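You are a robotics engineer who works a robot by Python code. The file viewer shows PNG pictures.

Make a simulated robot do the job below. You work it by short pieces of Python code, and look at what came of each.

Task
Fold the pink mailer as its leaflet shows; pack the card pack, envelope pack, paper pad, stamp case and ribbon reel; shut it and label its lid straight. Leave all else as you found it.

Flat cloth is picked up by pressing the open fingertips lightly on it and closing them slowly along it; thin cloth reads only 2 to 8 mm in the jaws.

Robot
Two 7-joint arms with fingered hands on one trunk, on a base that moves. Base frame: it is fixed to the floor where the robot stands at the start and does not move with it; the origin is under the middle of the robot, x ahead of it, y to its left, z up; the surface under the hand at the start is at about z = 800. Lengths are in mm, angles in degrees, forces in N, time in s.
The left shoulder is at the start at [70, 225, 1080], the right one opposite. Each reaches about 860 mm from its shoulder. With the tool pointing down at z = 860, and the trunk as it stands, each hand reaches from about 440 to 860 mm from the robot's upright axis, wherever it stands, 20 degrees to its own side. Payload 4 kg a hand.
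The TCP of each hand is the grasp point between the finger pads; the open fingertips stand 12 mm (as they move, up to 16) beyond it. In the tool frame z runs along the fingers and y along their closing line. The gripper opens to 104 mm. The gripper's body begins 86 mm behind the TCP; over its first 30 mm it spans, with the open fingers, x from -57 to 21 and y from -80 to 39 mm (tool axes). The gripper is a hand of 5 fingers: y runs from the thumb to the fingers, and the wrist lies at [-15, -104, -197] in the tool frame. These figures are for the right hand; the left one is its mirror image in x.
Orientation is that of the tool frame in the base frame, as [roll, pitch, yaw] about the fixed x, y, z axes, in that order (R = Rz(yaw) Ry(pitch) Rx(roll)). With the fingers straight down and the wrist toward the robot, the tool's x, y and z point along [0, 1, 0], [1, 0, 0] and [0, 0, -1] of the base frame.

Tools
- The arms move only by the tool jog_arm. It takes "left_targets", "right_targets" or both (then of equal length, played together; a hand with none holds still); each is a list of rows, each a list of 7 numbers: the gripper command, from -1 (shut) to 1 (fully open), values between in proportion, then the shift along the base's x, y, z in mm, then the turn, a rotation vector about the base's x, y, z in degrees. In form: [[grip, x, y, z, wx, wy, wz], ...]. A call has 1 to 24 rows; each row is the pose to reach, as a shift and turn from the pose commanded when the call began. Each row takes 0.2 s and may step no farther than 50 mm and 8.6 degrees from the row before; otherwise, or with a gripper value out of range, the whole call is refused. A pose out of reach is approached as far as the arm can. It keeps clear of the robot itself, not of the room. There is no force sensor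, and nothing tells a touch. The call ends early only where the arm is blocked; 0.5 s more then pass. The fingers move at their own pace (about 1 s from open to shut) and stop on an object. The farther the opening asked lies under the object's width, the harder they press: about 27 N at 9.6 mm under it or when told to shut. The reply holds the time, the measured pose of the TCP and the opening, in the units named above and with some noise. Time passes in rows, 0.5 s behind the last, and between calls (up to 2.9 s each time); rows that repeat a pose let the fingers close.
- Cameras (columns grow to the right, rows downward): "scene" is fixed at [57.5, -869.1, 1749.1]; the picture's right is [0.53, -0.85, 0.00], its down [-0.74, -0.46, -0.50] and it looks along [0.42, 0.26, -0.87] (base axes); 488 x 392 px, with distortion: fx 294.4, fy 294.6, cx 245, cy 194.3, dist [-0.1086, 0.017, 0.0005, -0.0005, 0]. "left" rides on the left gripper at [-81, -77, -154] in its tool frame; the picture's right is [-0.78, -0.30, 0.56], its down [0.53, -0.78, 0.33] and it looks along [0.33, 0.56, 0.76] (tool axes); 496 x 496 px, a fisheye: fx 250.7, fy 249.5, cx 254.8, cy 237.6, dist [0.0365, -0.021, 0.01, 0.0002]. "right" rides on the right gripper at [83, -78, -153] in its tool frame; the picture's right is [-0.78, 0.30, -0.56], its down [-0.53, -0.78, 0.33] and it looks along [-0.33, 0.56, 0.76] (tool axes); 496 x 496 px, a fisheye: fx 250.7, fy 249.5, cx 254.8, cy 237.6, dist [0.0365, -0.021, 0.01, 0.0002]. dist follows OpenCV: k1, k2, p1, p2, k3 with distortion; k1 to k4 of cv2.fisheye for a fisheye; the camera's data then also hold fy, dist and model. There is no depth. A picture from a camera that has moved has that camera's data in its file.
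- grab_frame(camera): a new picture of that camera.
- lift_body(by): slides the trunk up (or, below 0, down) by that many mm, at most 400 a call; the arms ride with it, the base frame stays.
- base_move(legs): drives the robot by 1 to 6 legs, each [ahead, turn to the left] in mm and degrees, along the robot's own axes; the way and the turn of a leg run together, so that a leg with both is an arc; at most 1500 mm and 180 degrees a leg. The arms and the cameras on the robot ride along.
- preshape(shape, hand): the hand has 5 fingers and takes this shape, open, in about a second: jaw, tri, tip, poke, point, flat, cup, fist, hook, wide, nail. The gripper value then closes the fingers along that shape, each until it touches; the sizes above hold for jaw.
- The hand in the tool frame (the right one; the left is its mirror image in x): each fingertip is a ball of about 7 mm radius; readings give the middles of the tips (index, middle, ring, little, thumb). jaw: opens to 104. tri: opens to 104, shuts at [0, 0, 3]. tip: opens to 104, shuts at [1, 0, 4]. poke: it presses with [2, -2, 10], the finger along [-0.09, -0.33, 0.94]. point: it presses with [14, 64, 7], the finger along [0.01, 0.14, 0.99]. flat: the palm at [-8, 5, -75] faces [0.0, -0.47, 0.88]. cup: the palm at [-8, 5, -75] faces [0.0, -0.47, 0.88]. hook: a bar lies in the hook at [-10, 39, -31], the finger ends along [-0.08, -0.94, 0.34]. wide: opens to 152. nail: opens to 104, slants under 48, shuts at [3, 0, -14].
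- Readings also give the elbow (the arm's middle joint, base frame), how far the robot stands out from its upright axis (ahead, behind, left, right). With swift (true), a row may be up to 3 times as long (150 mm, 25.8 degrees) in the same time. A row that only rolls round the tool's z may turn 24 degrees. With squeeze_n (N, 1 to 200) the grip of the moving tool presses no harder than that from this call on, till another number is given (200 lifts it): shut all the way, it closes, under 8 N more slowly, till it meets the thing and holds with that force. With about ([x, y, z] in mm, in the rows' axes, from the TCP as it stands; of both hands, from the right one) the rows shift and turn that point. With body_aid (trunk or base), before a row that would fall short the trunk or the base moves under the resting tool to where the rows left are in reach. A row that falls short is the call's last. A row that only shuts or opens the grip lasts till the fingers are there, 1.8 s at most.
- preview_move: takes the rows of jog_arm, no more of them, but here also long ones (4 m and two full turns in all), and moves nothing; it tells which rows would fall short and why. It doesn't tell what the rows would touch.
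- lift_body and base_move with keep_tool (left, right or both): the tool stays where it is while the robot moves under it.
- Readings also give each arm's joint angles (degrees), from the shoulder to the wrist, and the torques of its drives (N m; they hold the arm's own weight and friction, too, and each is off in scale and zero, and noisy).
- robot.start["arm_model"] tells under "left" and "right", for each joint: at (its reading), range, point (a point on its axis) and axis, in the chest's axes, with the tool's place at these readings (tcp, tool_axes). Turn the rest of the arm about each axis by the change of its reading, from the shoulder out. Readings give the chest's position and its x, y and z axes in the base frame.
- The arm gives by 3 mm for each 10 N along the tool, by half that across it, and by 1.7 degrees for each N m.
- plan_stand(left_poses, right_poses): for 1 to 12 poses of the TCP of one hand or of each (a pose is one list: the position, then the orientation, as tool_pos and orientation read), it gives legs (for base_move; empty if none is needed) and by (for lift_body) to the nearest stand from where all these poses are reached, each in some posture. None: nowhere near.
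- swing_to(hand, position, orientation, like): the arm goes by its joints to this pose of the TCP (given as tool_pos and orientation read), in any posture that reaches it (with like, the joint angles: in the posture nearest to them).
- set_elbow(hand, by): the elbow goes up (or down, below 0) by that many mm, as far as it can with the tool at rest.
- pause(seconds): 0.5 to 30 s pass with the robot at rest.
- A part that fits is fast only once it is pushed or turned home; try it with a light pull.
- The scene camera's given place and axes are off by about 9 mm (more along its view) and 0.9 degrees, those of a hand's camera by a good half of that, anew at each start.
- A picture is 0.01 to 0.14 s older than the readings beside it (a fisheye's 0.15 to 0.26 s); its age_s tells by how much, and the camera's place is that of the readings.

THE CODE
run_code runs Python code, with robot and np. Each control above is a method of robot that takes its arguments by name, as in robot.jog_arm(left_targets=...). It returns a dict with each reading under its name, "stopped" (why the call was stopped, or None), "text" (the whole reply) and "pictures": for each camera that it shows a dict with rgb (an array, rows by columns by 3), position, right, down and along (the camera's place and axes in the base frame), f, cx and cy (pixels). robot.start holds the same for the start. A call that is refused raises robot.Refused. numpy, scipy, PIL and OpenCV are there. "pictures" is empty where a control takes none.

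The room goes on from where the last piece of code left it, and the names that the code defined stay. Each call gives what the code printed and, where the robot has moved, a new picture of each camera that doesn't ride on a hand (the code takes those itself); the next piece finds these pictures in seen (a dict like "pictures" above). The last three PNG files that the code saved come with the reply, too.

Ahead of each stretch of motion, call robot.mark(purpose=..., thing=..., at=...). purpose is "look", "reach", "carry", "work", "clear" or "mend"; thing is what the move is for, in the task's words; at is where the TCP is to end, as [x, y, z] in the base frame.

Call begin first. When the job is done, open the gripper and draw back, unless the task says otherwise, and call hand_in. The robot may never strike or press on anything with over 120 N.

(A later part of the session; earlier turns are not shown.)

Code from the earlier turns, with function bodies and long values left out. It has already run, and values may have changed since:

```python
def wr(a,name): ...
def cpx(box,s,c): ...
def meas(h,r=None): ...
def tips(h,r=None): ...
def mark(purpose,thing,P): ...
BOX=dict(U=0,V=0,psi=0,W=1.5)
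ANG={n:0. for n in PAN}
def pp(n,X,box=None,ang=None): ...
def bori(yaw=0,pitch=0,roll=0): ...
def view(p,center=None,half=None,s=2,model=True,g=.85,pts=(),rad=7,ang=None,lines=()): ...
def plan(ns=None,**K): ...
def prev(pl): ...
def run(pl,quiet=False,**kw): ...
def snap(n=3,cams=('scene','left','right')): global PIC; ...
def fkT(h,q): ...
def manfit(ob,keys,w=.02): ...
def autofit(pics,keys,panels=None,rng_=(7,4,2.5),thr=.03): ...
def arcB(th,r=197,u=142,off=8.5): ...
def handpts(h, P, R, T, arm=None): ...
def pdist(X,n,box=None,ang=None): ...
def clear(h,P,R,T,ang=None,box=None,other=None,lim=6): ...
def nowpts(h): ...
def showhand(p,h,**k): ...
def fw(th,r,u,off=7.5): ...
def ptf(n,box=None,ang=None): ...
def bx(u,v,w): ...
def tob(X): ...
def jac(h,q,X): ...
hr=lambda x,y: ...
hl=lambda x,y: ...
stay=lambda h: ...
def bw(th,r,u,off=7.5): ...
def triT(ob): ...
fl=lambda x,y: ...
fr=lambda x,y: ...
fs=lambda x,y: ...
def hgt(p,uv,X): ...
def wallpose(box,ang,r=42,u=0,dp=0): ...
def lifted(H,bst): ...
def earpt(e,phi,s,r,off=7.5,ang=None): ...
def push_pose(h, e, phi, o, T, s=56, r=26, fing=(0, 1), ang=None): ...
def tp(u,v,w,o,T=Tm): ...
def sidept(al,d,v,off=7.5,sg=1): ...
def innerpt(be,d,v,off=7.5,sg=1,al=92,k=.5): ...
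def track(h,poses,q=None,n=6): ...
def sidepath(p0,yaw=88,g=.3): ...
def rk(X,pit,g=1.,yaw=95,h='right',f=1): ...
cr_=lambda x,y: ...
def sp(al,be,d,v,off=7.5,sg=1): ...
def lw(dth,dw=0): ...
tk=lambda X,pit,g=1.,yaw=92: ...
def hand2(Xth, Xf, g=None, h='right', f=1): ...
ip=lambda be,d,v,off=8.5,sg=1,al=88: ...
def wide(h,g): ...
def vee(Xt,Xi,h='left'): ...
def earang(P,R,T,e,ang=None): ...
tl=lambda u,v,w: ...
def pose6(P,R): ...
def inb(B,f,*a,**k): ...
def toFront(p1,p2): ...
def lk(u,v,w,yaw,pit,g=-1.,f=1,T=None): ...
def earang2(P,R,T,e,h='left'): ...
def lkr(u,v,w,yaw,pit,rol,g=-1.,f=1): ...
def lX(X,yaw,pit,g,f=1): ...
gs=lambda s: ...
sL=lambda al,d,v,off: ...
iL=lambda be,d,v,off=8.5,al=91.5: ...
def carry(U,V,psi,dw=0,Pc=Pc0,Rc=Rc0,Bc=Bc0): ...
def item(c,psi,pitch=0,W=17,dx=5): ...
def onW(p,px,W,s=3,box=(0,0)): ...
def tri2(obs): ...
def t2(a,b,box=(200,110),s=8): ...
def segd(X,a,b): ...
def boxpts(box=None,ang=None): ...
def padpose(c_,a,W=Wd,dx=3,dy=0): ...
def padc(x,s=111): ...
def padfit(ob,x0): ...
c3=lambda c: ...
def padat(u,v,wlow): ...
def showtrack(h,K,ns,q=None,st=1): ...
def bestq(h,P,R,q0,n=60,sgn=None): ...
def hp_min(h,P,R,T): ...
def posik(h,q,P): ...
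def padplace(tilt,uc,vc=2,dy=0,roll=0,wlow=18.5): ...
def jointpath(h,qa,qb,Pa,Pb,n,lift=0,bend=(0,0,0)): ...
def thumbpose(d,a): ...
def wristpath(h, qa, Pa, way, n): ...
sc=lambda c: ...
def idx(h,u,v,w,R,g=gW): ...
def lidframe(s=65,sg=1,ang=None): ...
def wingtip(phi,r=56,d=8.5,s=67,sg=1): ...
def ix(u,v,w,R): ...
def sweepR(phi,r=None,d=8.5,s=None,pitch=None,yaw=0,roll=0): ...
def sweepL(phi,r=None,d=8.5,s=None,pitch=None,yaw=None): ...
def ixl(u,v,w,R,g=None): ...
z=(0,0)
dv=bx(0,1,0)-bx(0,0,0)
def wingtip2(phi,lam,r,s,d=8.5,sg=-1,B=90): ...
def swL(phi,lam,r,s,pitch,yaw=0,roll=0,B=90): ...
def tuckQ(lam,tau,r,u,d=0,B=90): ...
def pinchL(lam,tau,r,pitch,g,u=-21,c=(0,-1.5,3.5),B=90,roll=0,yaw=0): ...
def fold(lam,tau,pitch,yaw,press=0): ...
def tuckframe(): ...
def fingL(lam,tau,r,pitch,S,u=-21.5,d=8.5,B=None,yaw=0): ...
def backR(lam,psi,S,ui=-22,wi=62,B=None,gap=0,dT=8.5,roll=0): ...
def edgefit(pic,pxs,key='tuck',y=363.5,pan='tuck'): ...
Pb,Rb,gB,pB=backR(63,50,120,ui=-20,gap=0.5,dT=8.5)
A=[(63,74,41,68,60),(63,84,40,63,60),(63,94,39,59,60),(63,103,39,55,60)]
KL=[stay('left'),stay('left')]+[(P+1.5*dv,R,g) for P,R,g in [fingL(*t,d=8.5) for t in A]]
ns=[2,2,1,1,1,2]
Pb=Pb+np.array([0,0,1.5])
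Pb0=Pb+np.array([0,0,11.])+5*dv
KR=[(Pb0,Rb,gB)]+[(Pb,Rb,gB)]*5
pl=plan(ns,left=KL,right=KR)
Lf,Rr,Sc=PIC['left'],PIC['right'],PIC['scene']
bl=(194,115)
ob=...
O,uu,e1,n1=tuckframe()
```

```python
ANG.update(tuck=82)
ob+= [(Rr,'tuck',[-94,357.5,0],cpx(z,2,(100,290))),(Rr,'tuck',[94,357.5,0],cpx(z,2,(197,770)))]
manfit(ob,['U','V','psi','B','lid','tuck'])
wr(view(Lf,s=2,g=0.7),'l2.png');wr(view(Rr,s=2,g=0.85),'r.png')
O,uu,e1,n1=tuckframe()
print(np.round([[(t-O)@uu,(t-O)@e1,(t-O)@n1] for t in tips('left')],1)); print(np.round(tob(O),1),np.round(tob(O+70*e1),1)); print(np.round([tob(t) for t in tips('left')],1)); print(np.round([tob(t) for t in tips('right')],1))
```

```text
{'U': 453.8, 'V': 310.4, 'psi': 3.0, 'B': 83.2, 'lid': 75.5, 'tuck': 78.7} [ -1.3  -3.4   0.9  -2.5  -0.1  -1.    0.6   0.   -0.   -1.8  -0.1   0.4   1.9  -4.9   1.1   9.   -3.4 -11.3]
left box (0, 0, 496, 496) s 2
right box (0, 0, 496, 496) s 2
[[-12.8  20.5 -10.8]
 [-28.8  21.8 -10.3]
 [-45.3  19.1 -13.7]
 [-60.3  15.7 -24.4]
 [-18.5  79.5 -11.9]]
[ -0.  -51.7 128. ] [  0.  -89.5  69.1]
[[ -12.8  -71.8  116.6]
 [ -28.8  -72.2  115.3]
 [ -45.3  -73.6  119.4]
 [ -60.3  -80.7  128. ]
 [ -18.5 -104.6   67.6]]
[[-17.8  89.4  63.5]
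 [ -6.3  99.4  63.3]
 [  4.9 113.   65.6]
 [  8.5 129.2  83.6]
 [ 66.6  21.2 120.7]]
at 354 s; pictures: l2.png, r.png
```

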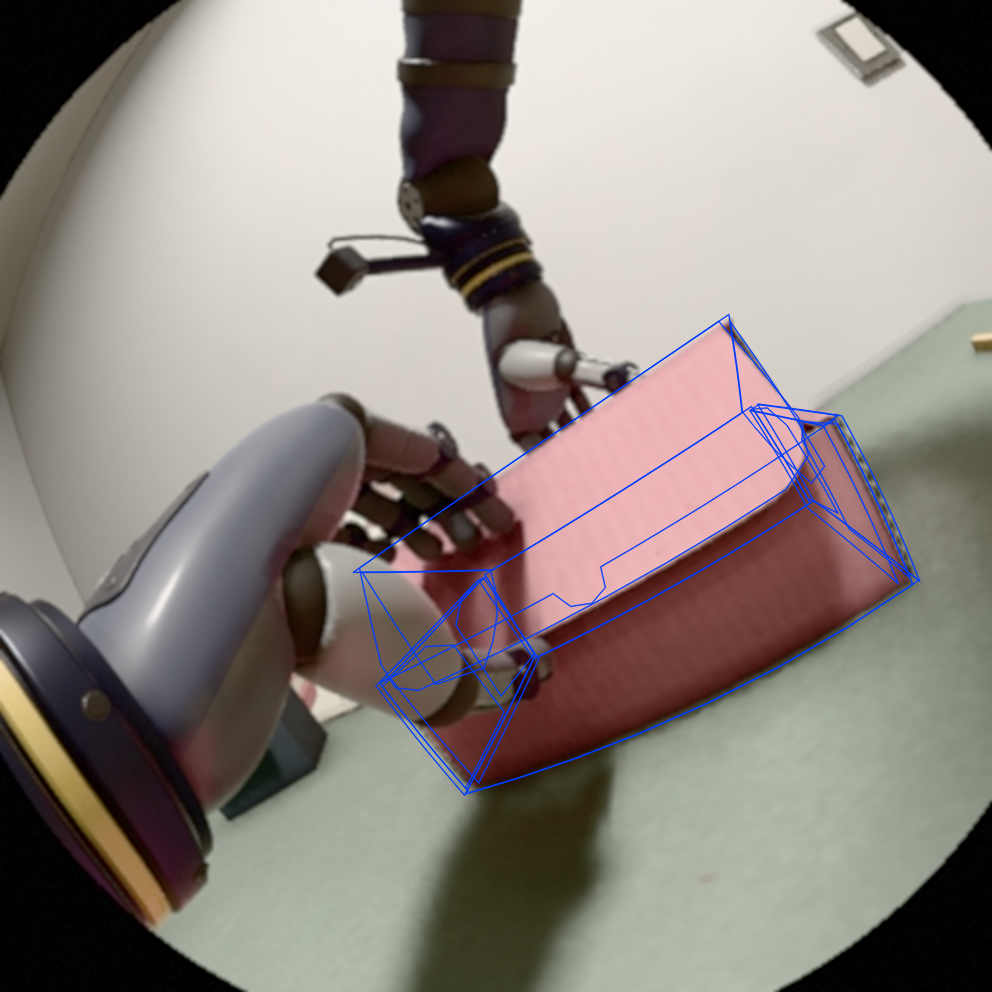

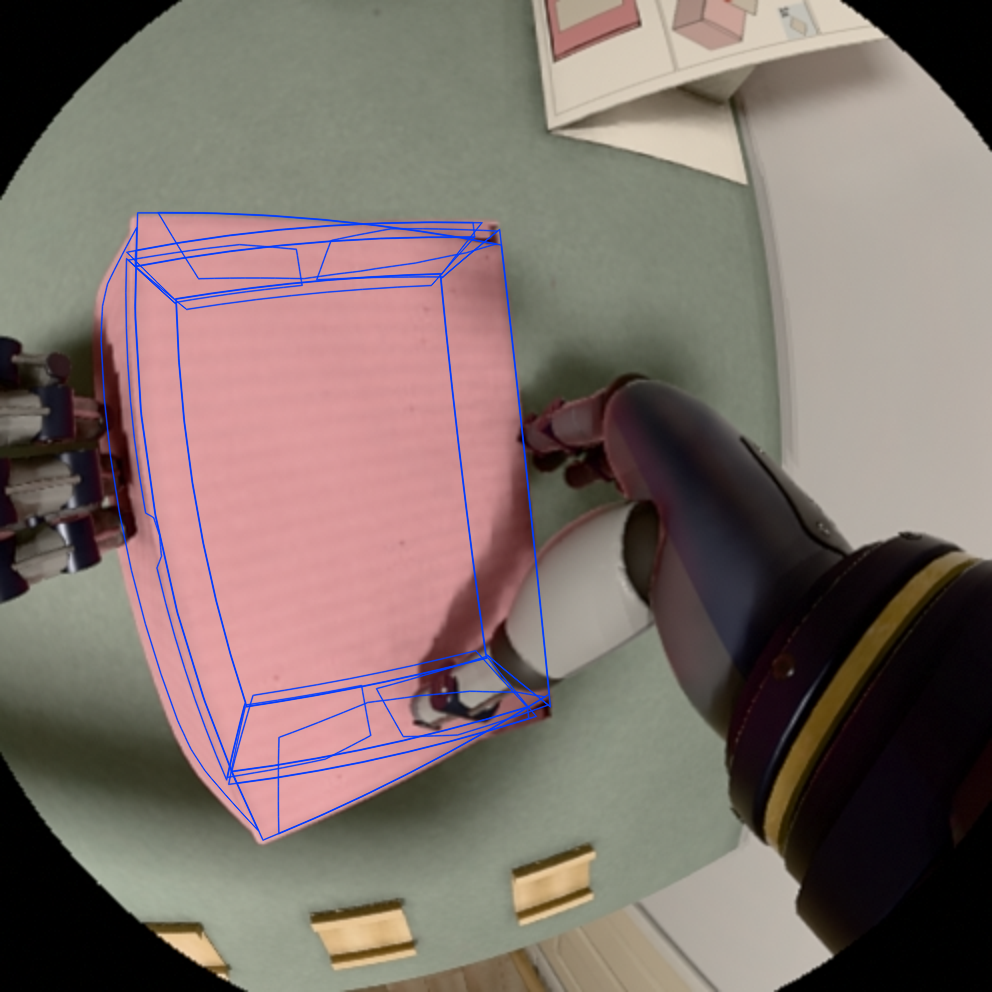

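```python
BOX.update(U=454.2,V=308.5,psi=3.0); ANG.update(B=84,lid=75,tuck=77)
def bR(lam,psi,dT=8.5,gap=0.):
    P,R,g,p=backR(lam,psi,120,ui=-19,wi=62,gap=gap,dT=dT); return P-np.array([0.4,1,1.]),R,g
for lam,psi in [(51,60),(51,66)]:
    P,R,g=bR(lam,psi); a=dict(ANG); a.update(lid=lam,tuck=45); print(np.round(tob(P)),backR(lam,psi,120)[3],np.round(tob(P+R@wide('right',g)[4])),clear('right',P,R,wide('right',g),ang=a,lim=15))
print(np.round(tob(stay('right')[0]+stay('right')[1]@wide('right',gB)[0]),1),np.round(tob(P+R@wide('right',g)[0]),1))
Pc,Rc,_=stay('left')
def fingP(v,w,pitch,S,u=-21.5):
    g=gs(S); R=bori(0,pitch); return bx(u,v,w)-R@wide('left',g)[[0,1]].mean(0),R,g
KL=[fingP(-78,120,55,82),fingP(-88,142,62,82),fingP(-84,170,72,70),fingP(-76,190,80,45)]
KR=[stay('right'),bR(58,56),bR(51,62),bR(51,62)]
ns=[2,2,2,2]
for (P,R,g),(l,t) in zip(KL,[(75,72),(66,60),(56,50),(51,42)]):
    a=dict(ANG); a.update(lid=l,tuck=t); print(np.round(tob(P)),np.round(tob(P+R@wide('left',g)[4])),np.round(tob(pp('tuck',np.array([0,363.5,0.]),ang=a))),clear('left',P,R,wide('left',g),ang=a,lim=20))
for t in [(51,55,52,82,36),(51,75,50,82,36),(51,90,48,80,36),(52,103,46,76,36)]:
    P,R,g=fingL(*t,d=9); a=dict(ANG); a.update(lid=t[0],tuck=t[1]); print(t,np.round(tob(P)),clear('left',P,R,wide('left',g),ang=a,other=handpts('right',*KR[-1][:2],wide('right',gB)),lim=25))
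pl=plan(ns,left=KL,right=KR); print(prev(pl)['text'][:60]); showtrack('right',KR,ns,st=3)
```

```text
[26. 68. 95.] -31.9059007498075 [ 71.  42. 125.] {'B:f0': -0.1, 'B:f1': 14.3, 'lid:th': -0.6, 'lid:f0': 0.3}
[30. 72. 91.] -27.55549413855242 [ 80.  50. 117.] {'B:f0': -1.0, 'lid:th': -0.6, 'lid:f0': -0.7}
[-19.9  84.7  61.7] [-19.5  88.   60.8]
[ -19. -104.   89.] [ -19. -126.   54.] [  0. -97.  73.] {'lid:f2': 20.0, 'lid:f0': 18.5, 'lid:f1': 18.1, 'tuck:f2': 10.7, 'tuck:f0': 7.3, 'tuck:f1': 6.7}
[ -19. -110.  108.] [ -19. -128.   70.] [   0. -104.  113.] {'tuck:f2': 13.2, 'tuck:f0': 9.8, 'tuck:f1': 9.3}
[-19. -98. 138.] [ -19. -107.  104.] [ -0. -98. 156.] {'tuck:f2': 6.0, 'tuck:f3': 12.8, 'tuck:f0': 3.5, 'tuck:f1': 3.2}
[-19. -84. 169.] [-19. -85. 146.] [  0. -90. 181.] {'tuck:f2': 3.0, 'tuck:f3': 5.8, 'tuck:f0': 1.6, 'tuck:f1': 1.5}
(51, 55, 52, 82, 36) [-19. -79. 161.] {'tuck:f0': 1.3, 'tuck:th': 17.0, 'tuck:f3': 8.5, 'tuck:f2': 3.4, 'tuck:f1': 1.2, 'hands': (91, 'f1')}
(51, 75, 50, 82, 36) [-19. -74. 144.] {'tuck:f0': 1.3, 'tuck:th': 10.9, 'tuck:f3': 13.5, 'tuck:f2': 4.4, 'tuck:f1': 1.2, 'table:wrist': 22.1, 'hands': (99, 'f1')}
(51, 90, 48, 80, 36) [-19. -68. 134.] {'tuck:f0': 1.3, 'tuck:th': 5.7, 'tuck:f3': 16.6, 'tuck:f2': 5.0, 'tuck:f1': 1.2, 'table:wrist': 19.3, 'hands': (99, 'f1')}
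(52, 103, 46, 76, 36) [-19. -62. 125.] {'F:th': 20.6, 'tuck:f0': 1.3, 'tuck:th': 3.0, 'tuck:f3': 18.4, 'tuck:f2': 5.3, 'tuck:f1': 1.2, 'hands': (97, 'f1')}
8 rows: every row is in reach
left fingertips at the last pose, as now bent (base frame): [[541.0, -608.0, 996.0], [545.0, -591.0, 995.0], [546.0, -575.0, 999.0], [538.0, -558.0, 1003.0], [534.0, -600.0, 938.0]]
right fingertips at the last pose, as now bent (base frame): [[707.0, -634.0, 862.0], [718.0, -646.0, 862.0], [732.0, -656.0, 864.0], [748.0, -659.0, 882.0], [643.0, -718.0, 925.0]]
every row is in reach
left fingertips at the last pose, as n
0 [475. 365.  92.] [  91.   19. -118.   72.  101.  -55.   -1.] 0.0 [689. 187. 448.]
3 [477. 374.  93.] [  90.   17. -117.   67.  103.  -58.  -11.] 0.1 [678. 189. 442.]
6 [478. 379.  93.] [  89.   16. -116.   65.  103.  -60.  -19.] 0.0 [672. 190. 439.]
7 [478. 379.  93.] [  89.   16. -116.   65.  103.  -60.  -19.] 0.0 [672. 190. 439.]
at 354 s; pictures: scene
```

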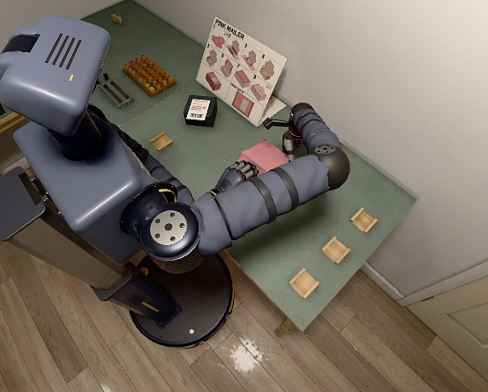

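```python
KL[-1]=fingP(-78,188,80,52)
pl=plan(ns,left=KL,right=KR)
mark('mend','tuck flap of the pink mailer',KL[-1][0])
r=run(pl)
snap(); snap()
Lf,Rr,Sc=PIC['left'],PIC['right'],PIC['scene']
ANG.update(lid=52,tuck=42)
wr(view(Lf,s=2,g=0.7),'l.png');wr(view(Rr,s=2,g=0.85),'r.png');wr(view(Sc,center=bx(0,0,110),half=70,s=7),'s.png')
```

```text
left P [440.4 221.6 162.8] err [ 0.6  0.2 -0.6] [ 0.2  0.1 -0.2] gap 30.0 q [ 24.   7. -92.  90. -93. -94.  96.] tq [5.68, -5.23, 1.75, 7.11, -1.08, 0.12, -0.33] elb [132.  -9. 150.]
right P [477.6 380.6  92.7] err [-0.7  1.1 -0.8] [0.4 0.1 0.2] gap 107.1 q [  89.   17. -115.   65.  103.  -60.  -18.] tq [18.31, 0.33, 5.57, -1.34, 0.09, 0.1, -0.06] elb [675. 191. 439.]
left box (0, 0, 496, 496) s 2
right box (0, 0, 496, 496) s 2
scene box (202, 92, 342, 232) s 7
at 356 s; pictures: scene, l.png, r.png, s.png
```

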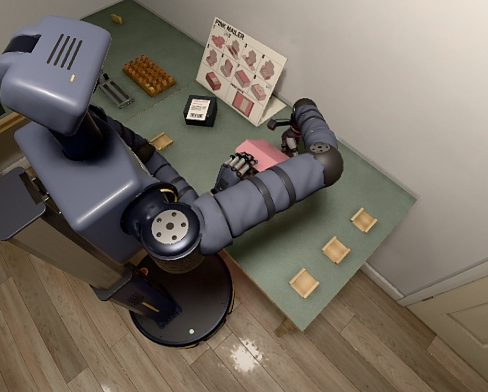

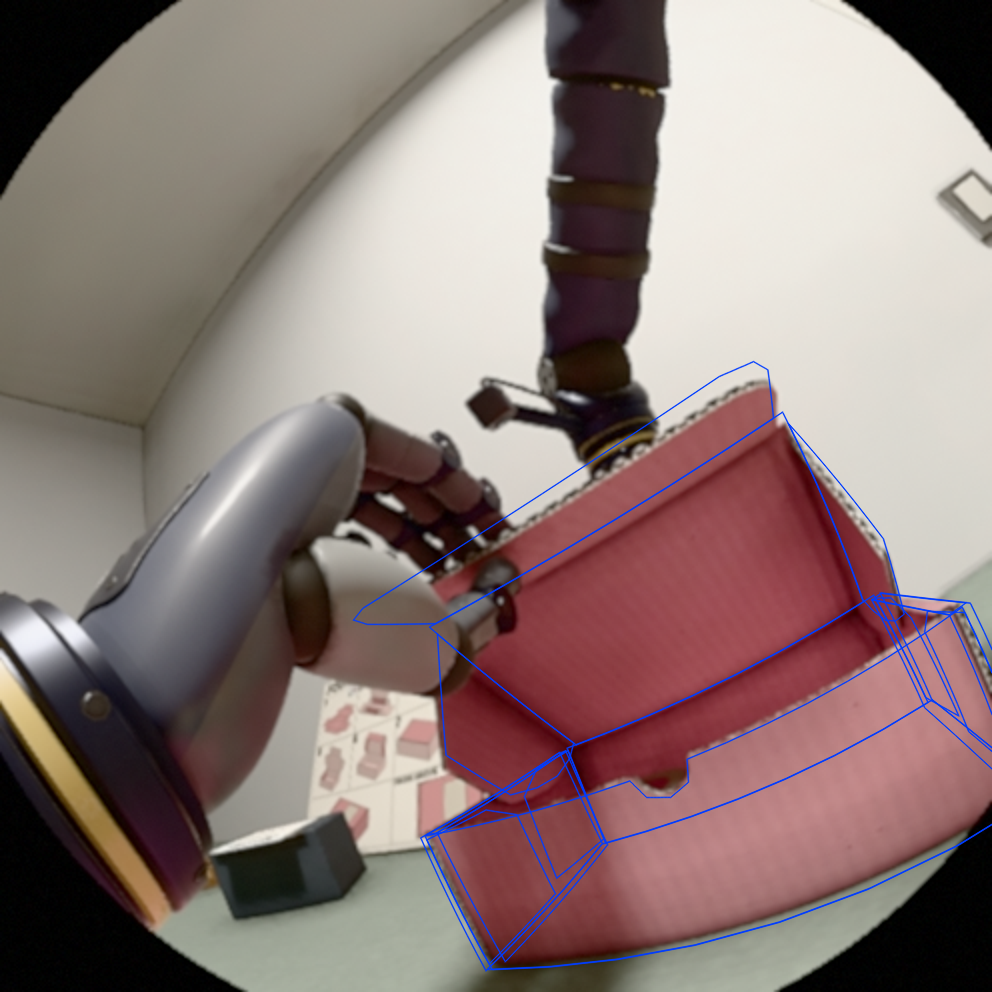

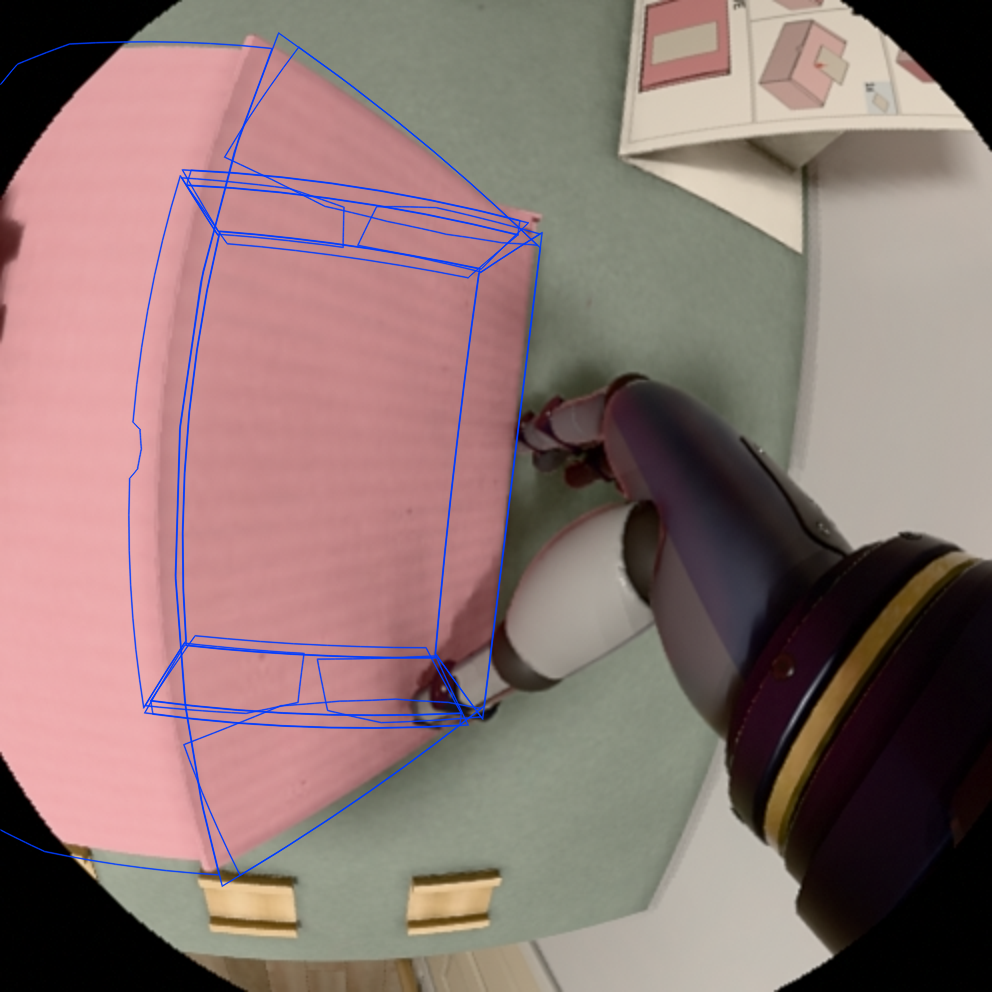

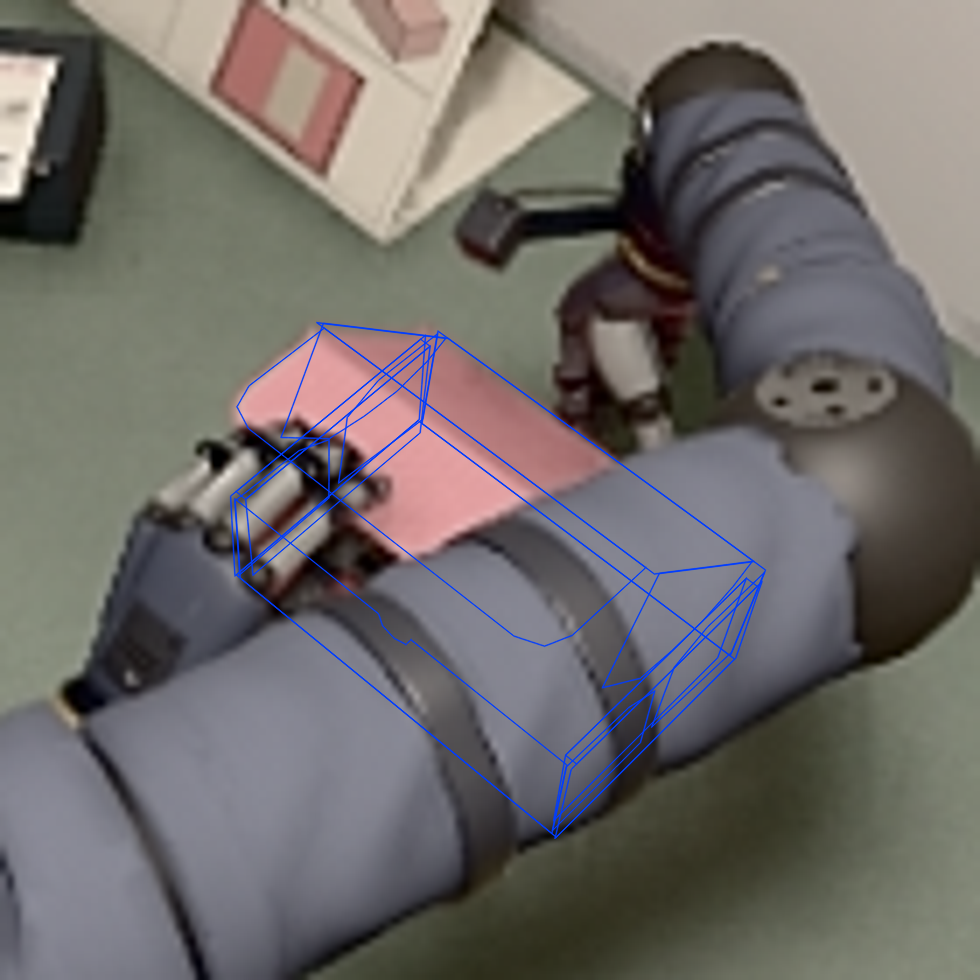

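```python
ANG.update(lid=54,tuck=45)
ob=[(Lf,'lid',[105,293.5,0],cpx(z,2,(784,421))),(Rr,'lid',[-105.5,294,0],cpx(z,2,(250,37))),(Rr,'lid',[105.5,294,0],cpx(z,2,(208,872))),(Rr,'B',[-112.5,149,0],cpx(z,2,(540,220))),
    (Lf,'F',[112.5,-149,0],cpx(z,2,(957,612))),(Lf,'F',[-112.5,-149,0],cpx(z,2,(431,841))),(Lf,'F',[11,-149,0],cpx(z,2,(686,760))),(Lf,'F',[-112.5,-74,0],cpx(z,2,(492,963))),(Lf,'tuck',[94,357.5,0],cpx(z,2,(766,383))),(Sc,'tuck',[-94,357.5,0],cpx((202,92),7,(234,400))),(Sc,'lid',[-105,293.5,0],cpx((202,92),7,(310,330)))]
manfit(ob,['U','V','psi','B','lid','tuck'])
wr(view(Lf,s=2,g=0.7),'l2.png');wr(view(Rr,s=2,g=0.85),'r.png')
O,uu,e1,n1=tuckframe()
print(np.round([[(t-O)@uu,(t-O)@e1,(t-O)@n1] for t in tips('left')],1)); print(np.round(tob(O),1),np.round(tob(O+70*e1),1)); print(np.round([tob(t) for t in tips('left')],1)); print(np.round([tob(t) for t in tips('right')],1))
Pm,Rm=meas('left'); print(np.round((tips('left')-Pm)@Rm,1))
```

```text
{'U': 451.8, 'V': 312.0, 'psi': 3.9, 'B': 87.3, 'lid': 51.4, 'tuck': 43.5} [ 0.6 -0.6  1.1 -0.6  0.2 -0.9 -1.2  1.9 -1.5 -2.1 -2.6 -3.3 -0.1 -1.8  0.1  2.  -0.3 -0.3 -0.8  3.8 -0.9  0.7]
left box (0, 0, 496, 496) s 2
right box (0, 0, 496, 496) s 2
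[[-11.3  52.3 -11.3]
 [-27.2  53.1 -13.1]
 [-45.7  52.1 -20. ]
 [-60.4  63.9 -24.2]
 [-14.5  64.3   3.1]]
[ -0.  -31.1 171.2] [  -0.  -101.   168.5]
[[-11.3 -83.8 180.5]
 [-27.2 -84.7 182.2]
 [-45.7 -83.9 189.2]
 [-60.4 -95.9 193. ]
 [-14.5 -95.2 165.6]]
[[-15.1  84.9  61.3]
 [ -9.  100.6  60.4]
 [ -1.  116.3  62.7]
 [ -1.7 133.4  80.3]
 [ 76.7  41.2 122.6]]
[[ -6.1  18.4   2.6]
 [  9.8  19.9   1.2]
 [ 28.3  26.8   0.4]
 [ 42.8  28.4 -12.3]
 [ -3.2   1.8  -6.1]]
at 356 s; pictures: l2.png, r.png
```

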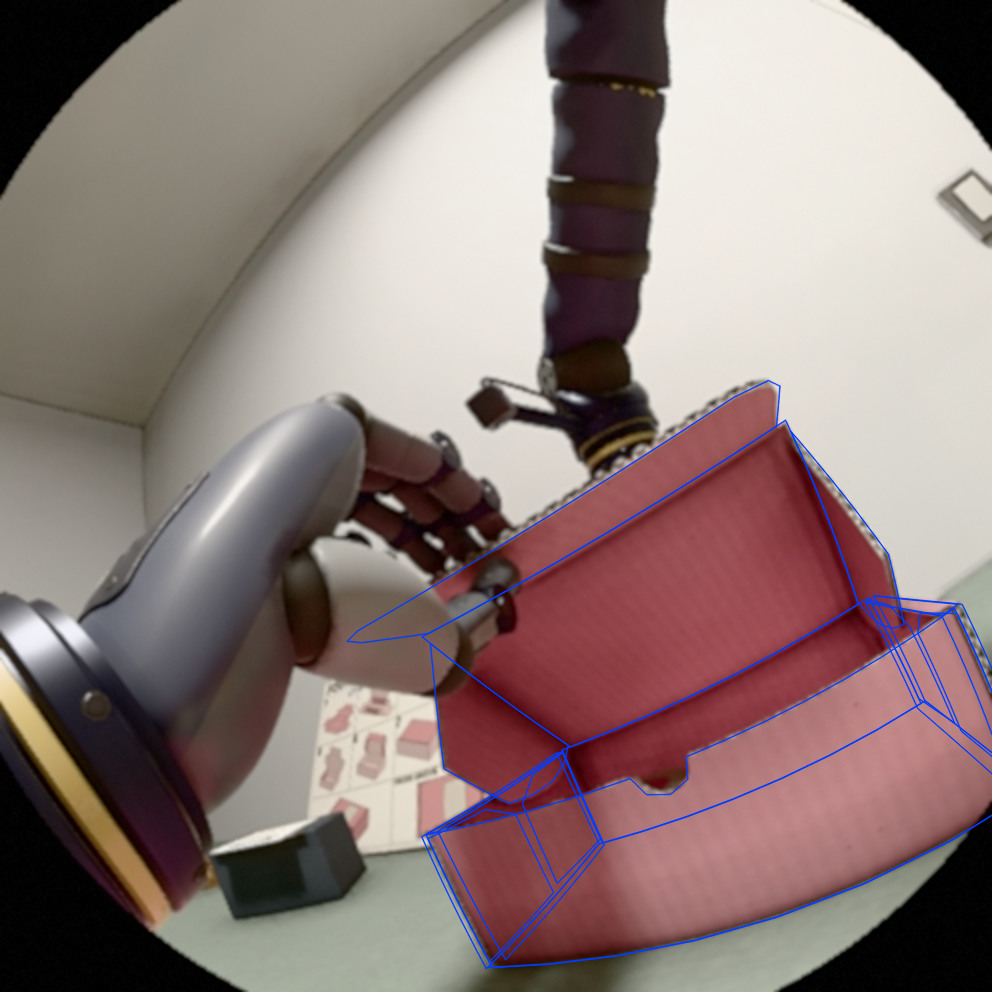

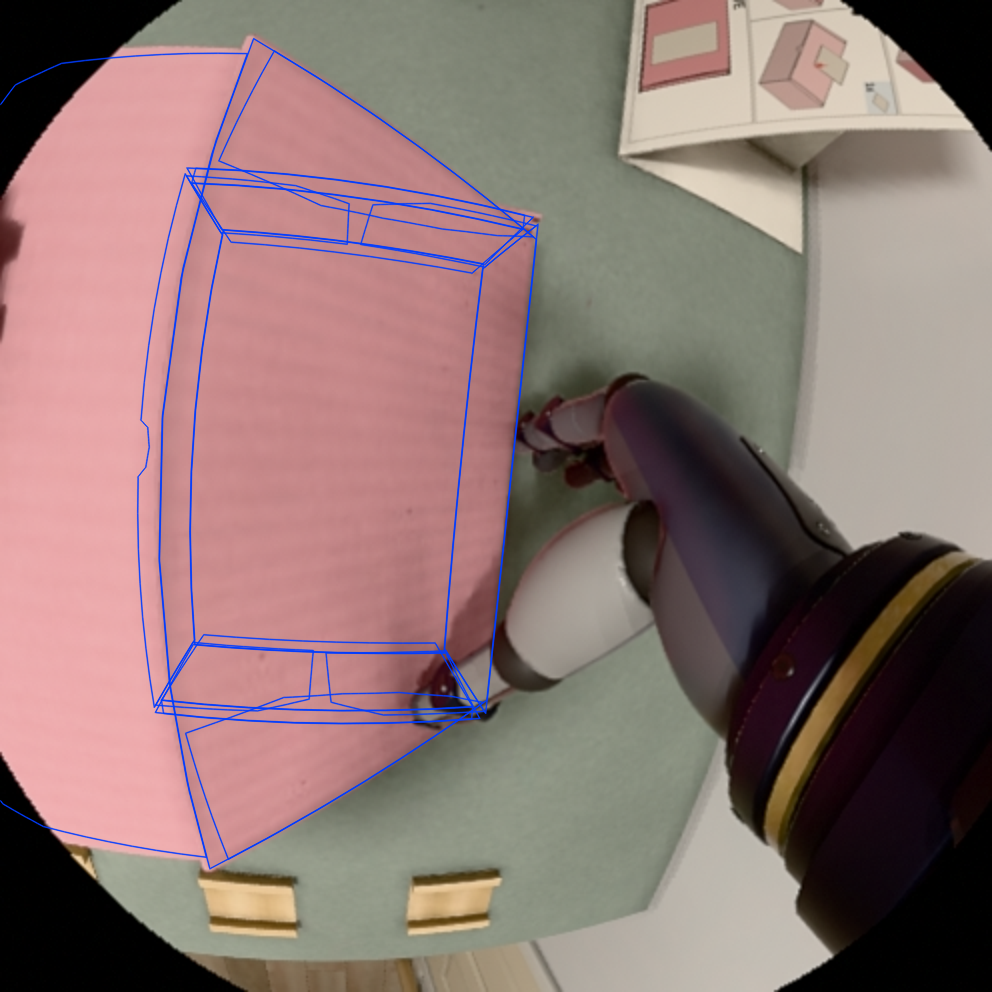

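```python
L1=ANG['lid']
A=[(L1,47,53,82,60),(L1,60,52,82,60)]
KL=[fingL(*t,d=7.5,u=-20) for t in A]
for t,(P,R,g) in zip(A,KL):
    a=dict(ANG); a.update(lid=t[0],tuck=t[1]); print(np.round(tob(P)),clear('left',P,R,wide('left',g),ang=a,lim=25))
pl=plan([2,2],left=KL); pl['left'][0]=(pl['left'][0][0],pl['left'][0][1],gs(60))
print(prev(pl)['text'][:40])
mark('work','tuck flap of the pink mailer',KL[-1][0])
r=run(pl,squeeze_n=15)
snap(); snap()
Lf,Rr,Sc=PIC['left'],PIC['right'],PIC['scene']
ANG.update(tuck=60)
wr(view(Lf,s=2,g=0.7),'l.png');wr(view(Rr,s=2,g=0.85),'r.png')
O,uu,e1,n1=tuckframe()
print(np.round([[(t-O)@uu,(t-O)@e1,(t-O)@n1] for t in tips('left')],1))
Pm,Rm=meas('left'); print(np.round((tips('left')-Pm)@Rm,1))
```

```text
[-17. -92. 145.] {'tuck:f2': 1.6, 'tuck:f3': 5.1, 'tuck:f0': -0.2, 'tuck:f1': -0.3, 'table:wrist': 22.9}
[-17. -91. 133.] {'F:th': 23.9, 'tuck:f2': 2.3, 'tuck:f3': 9.0, 'tuck:f0': -0.2, 'tuck:f1': -0.3, 'table:wrist': 11.2}
4 rows: every row is in reach
left fingertips at the last pose, as now bent (base frame): [[537.0, -608.0, 958.0], [541.0, -591.0, 957.0], [540.0, -574.0, 958.0], [532.0, -557.0, 961.0], [531.0, -599.0, 903.0]]
every row is in reach
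left fingertips at
left P [441.  220.  131.9] err [ 0.5 -0.4 -0.8] [0.1 0.  0.2] gap 44.4 q [ 23.   5. -94.  82. -95. -97. 101.] tq [5.94, -5.51, 2.18, 7.25, -0.72, 0.08, -0.34] elb [144. -14. 145.]
right P [477.3 380.6  92.9] err [-1.   1.1 -0.6] [0.4 0.1 0.2] gap 106.1 q [  89.   17. -115.   65.  103.  -60.  -18.] tq [18.4, 0.24, 5.35, -1.31, 0.05, 0.11, -0.01] elb [675. 191. 439.]
left box (0, 0, 496, 496) s 2
right box (0, 0, 496, 496) s 2
[[-11.8  53.1  -7.4]
 [-27.8  52.2  -6.9]
 [-45.7  56.   -8. ]
 [-60.1  65.6 -16.3]
 [-16.5  80.1  46. ]]
[[ -5.2  30.    3.2]
 [ 10.7  30.    4.2]
 [ 28.7  29.3   0.4]
 [ 43.1  32.4 -11.8]
 [ -0.5 -29.8   3. ]]
at 357 s; pictures: scene, l.png, r.png
```

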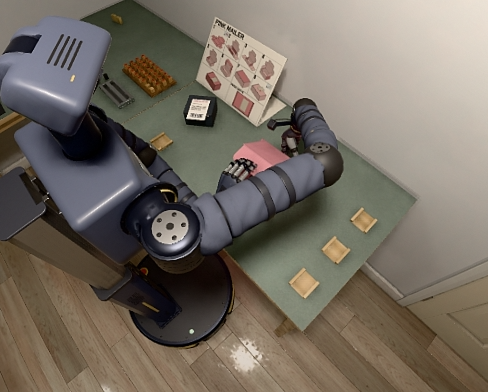

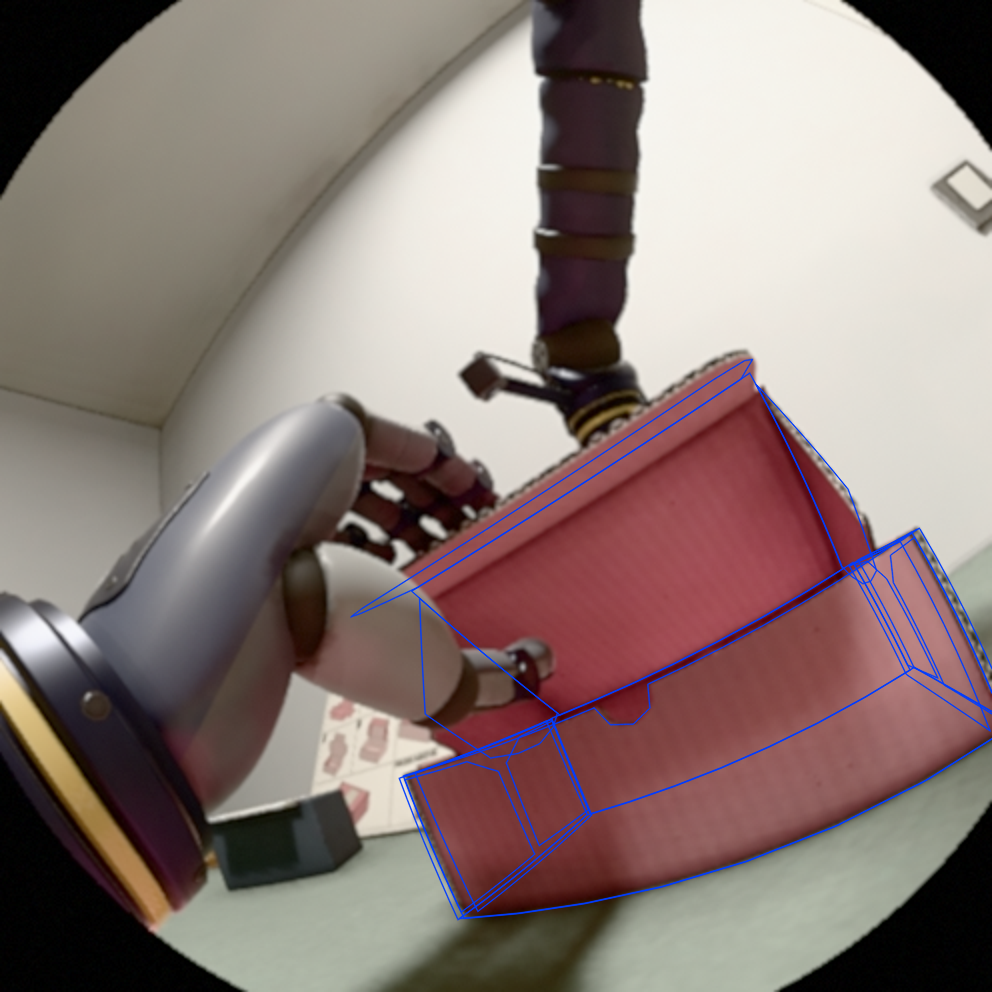

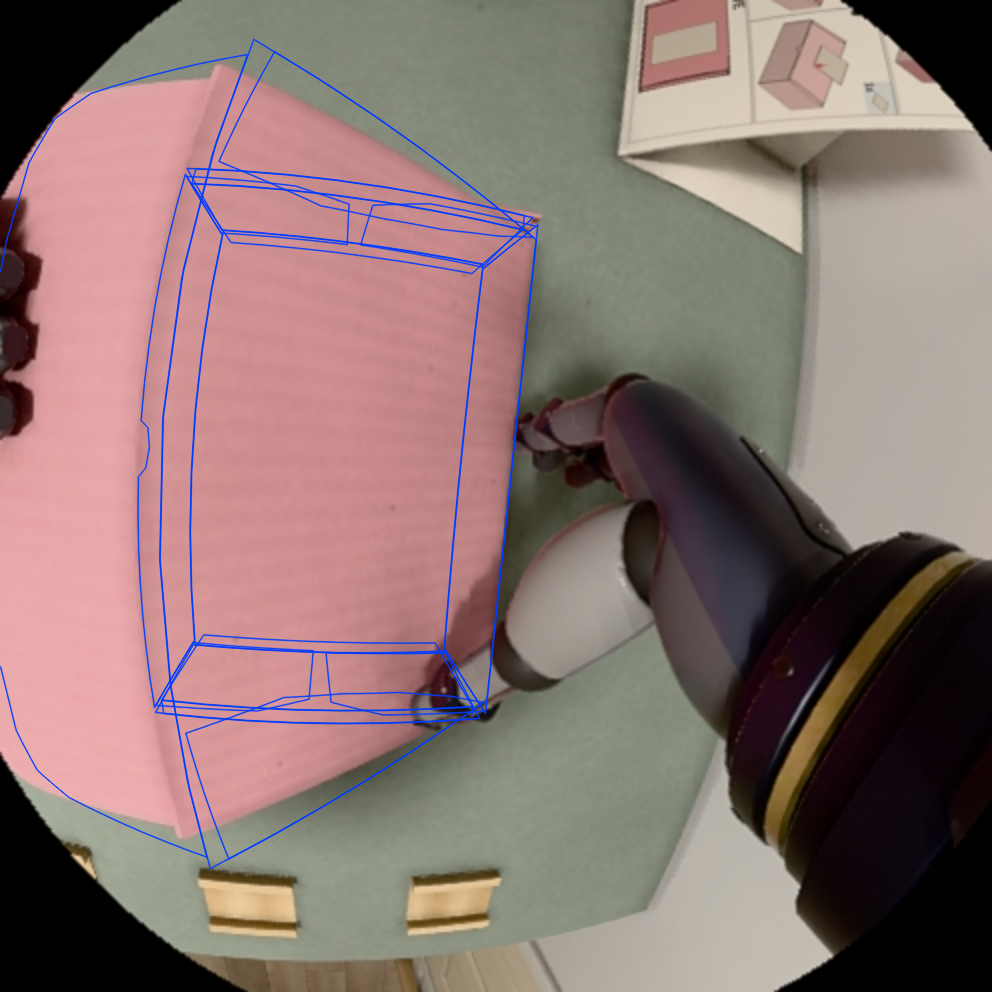

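```python
ANG.update(lid=57,tuck=50)
ob=[(Lf,'lid',[105,293.5,0],cpx(z,2,(762,386))),(Rr,'lid',[-105.5,294,0],cpx(z,2,(219,65))),(Rr,'lid',[105.5,294,0],cpx(z,2,(180,838))),
    (Lf,'tuck',[94,357.5,0],cpx(z,2,(747,353)))]
manfit(ob,['lid','tuck'])
wr(view(Lf,s=2,g=0.7),'l2.png');wr(view(Rr,s=2,g=0.85),'r.png');wr(view(Sc,center=bx(-20,-200,60),half=70,s=7,model=False),'s.png')
O,uu,e1,n1=tuckframe()
print(np.round([[(t-O)@uu,(t-O)@e1,(t-O)@n1] for t in tips('left')],1)); print(np.round(tob(O),1),np.round(tob(O+70*e1),1)); print(np.round([tob(t) for t in tips('left')],1))
print(np.round(Pm+Rm@np.array([15,-104,-197]),1))
```

```text
{'lid': 57.8, 'tuck': 45.5} [ 1.1 -0.4  0.9  0.5  1.2 -1.  -1.2  0.9]
left box (0, 0, 496, 496) s 2
right box (0, 0, 496, 496) s 2
scene box (159, 131, 299, 271) s 7
[[-11.8  41.4 -10.5]
 [-27.8  40.6 -10.2]
 [-45.7  44.4 -10.8]
 [-60.1  55.1 -17.6]
 [-16.5  60.7  46.1]]
[  0.  -41.1 158.5] [  -0.  -109.8  145.6]
[[-11.8 -83.7 161.2]
 [-27.8 -82.8 161. ]
 [-45.7 -86.7 160.9]
 [-60.1 -98.4 165.6]
 [-16.5 -92.2 102. ]]
[441.  10.  56.]
at 357 s; pictures: l2.png, r.png, s.png
```

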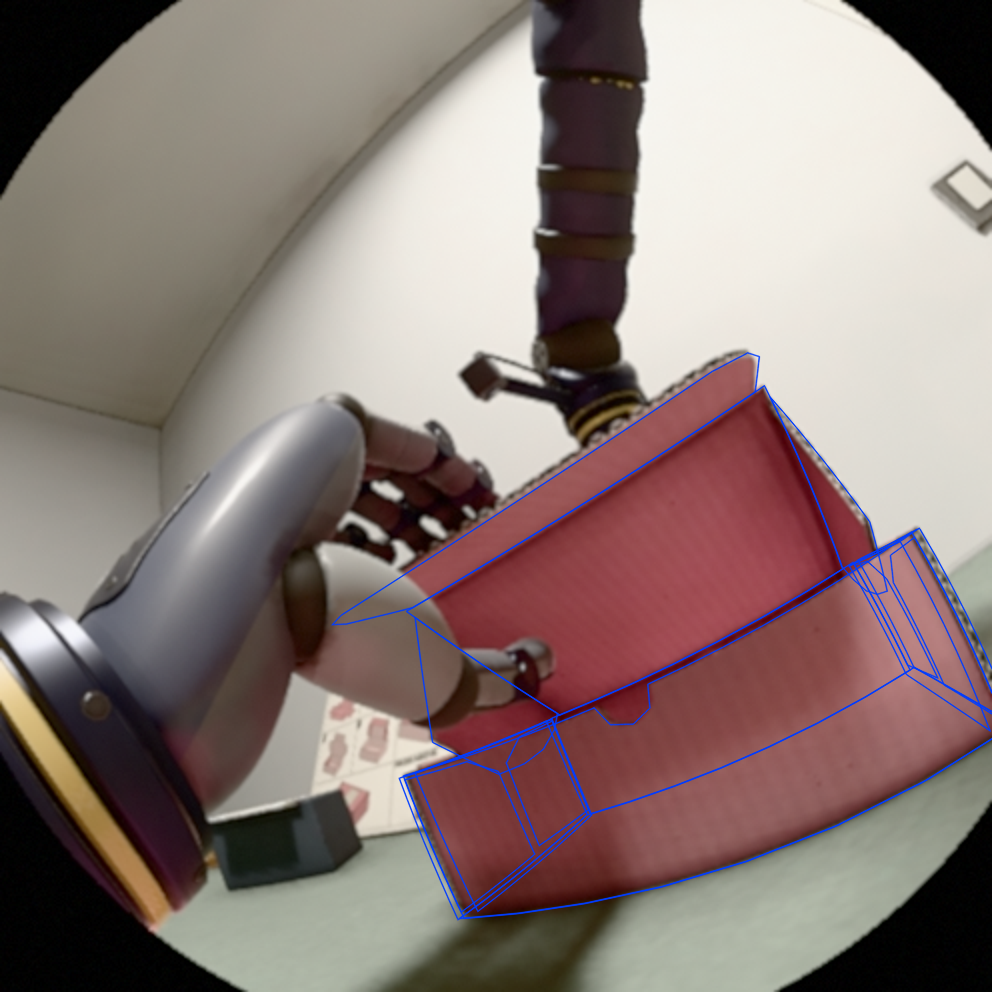

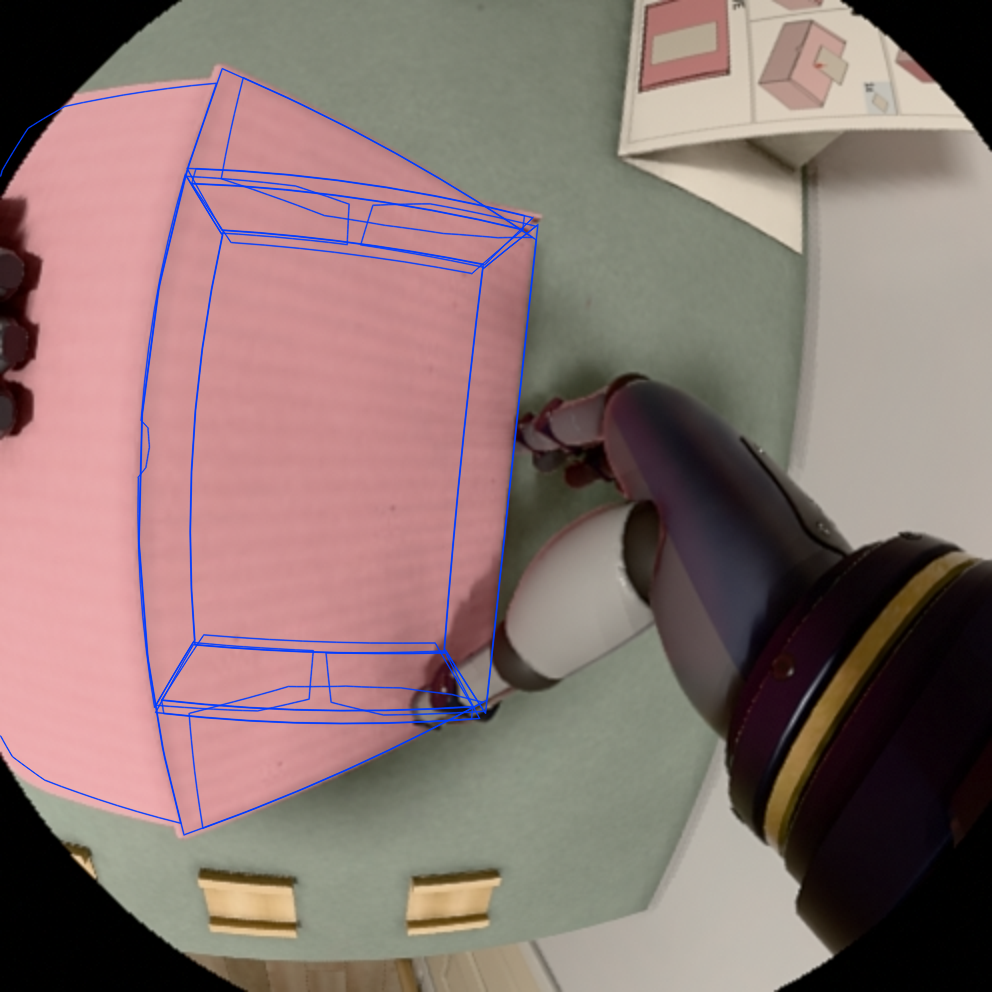

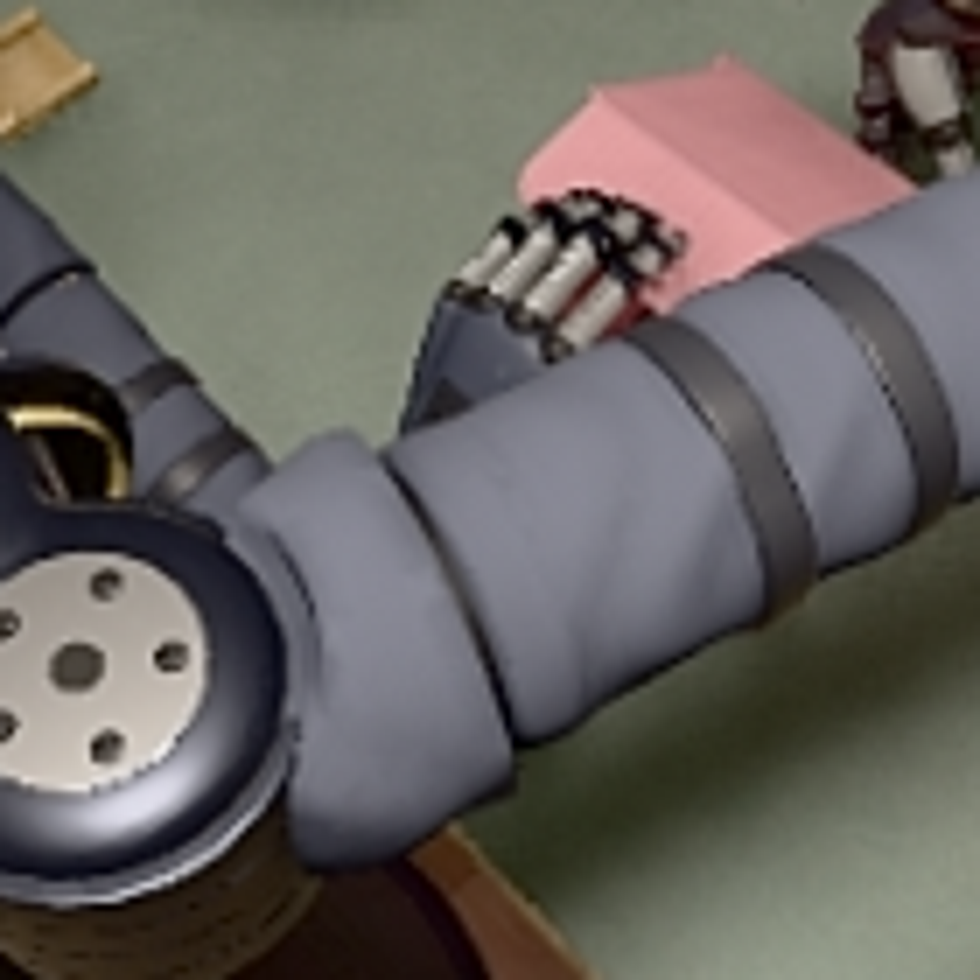

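```python
gS=gs(60)
Pq,Rq,_=pinchL(52,43.5,51,88,gS,u=-20,c=(0,-2.5,3.5),B=ANG['B'])
PR,RR_,_=bR(44,68,gap=-0.5)
a=dict(ANG); a.update(lid=44,tuck=43)
print(np.round(tob(Pq)),np.round(tob(PR+RR_@wide('right',gB)[0]),1),np.round(tob(stay('right')[0]+stay('right')[1]@wide('right',gB)[0]),1),clear('right',PR,RR_,wide('right',gB),ang=a,lim=15))
pl=plan([3,1],left=[(Pq,Rq,gS),(Pq,Rq,-1)],right=[(PR,RR_,gB),(PR,RR_,gB)])
print(prev(pl)['text'][:40])
a.update(lid=52,tuck=43.5); print(clear('left',Pq,Rq,wide('left',gS),ang=a,lim=25))
```

```text
[-20. -86. 170.] [-19.5  83.9  61.6] [-16.   84.6  60.8] {'B:f0': -1.0, 'B:f1': 14.9, 'lid:th': -0.6, 'lid:f0': -0.7}
4 rows: every row is in reach
left fingertips at the last pose, as now bent (base frame): [[540.0, -605.0, 999.0], [543.0, -589.0, 999.0], [542.0, -572.0, 1000.0], [533.0, -554.0, 1002.0], [538.0, -599.0, 939.0]]
right fingertips at the last pose, as now bent (base frame): [[705.0, -631.0, 863.0], [719.0, -641.0, 862.0], [734.0, -649.0, 865.0], [750.0, -651.0, 884.0], [651.0, -724.0, 920.0]]
every row is in reach
left fingertips at
{'tuck:th': 19.9, 'tuck:f0': 24.3, 'tuck:f1': 24.3}
at 357 s; pictures: scene
```

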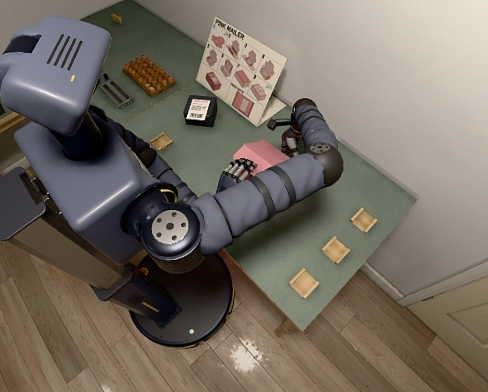

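```python
pl=plan([3,1],left=[(Pq,Rq,gS),(Pq,Rq,-1)])
mark('reach','tuck flap of the pink mailer',Pq)
r=run(pl,squeeze_n=11)
snap(); snap()
Lf,Rr,Sc=PIC['left'],PIC['right'],PIC['scene']
ANG.update(lid=52,tuck=43.5)
wr(view(Lf,s=2,g=0.7),'l.png');wr(view(Rr,s=2,g=0.85),'r.png')
O,uu,e1,n1=tuckframe()
print(np.round([[(t-O)@uu,(t-O)@e1,(t-O)@n1] for t in tips('left')],1))
Pm,Rm=meas('left'); print(np.round((tips('left')-Pm)@Rm,1))
```

```text
left P [438.6 224.8 168.5] err [ 0.8  0.4 -1.7] [-0.1 -0.2  0. ] gap 7.5 q [ 26.   6. -94.  84. -98. -98.  99.] tq [6.44, -5.38, 2.0, 7.52, -1.07, 0.07, -0.33] elb [136.   0. 149.]
right P [477.4 380.8  92.8] err [-0.9  1.3 -0.7] [0.4 0.1 0.2] gap 97.4 q [  89.   17. -115.   65.  103.  -60.  -18.] tq [18.69, -0.02, 5.4, -1.02, 0.06, 0.1, -0.04] elb [675. 191. 439.]
left box (0, 0, 496, 496) s 2
right box (0, 0, 496, 496) s 2
[[-14.4  49.7 -14. ]
 [-30.2  49.7 -14.6]
 [-46.7  53.  -15. ]
 [-61.4  65.2 -15. ]
 [-17.2  52.9  -0.4]]
[[ -4.8  13.3   3.2]
 [ 11.   13.9   3.1]
 [ 27.5  14.1  -0.2]
 [ 42.2  13.1 -12.4]
 [ -1.9  -0.6   1.1]]
at 371 s; pictures: scene, l.png, r.png
```

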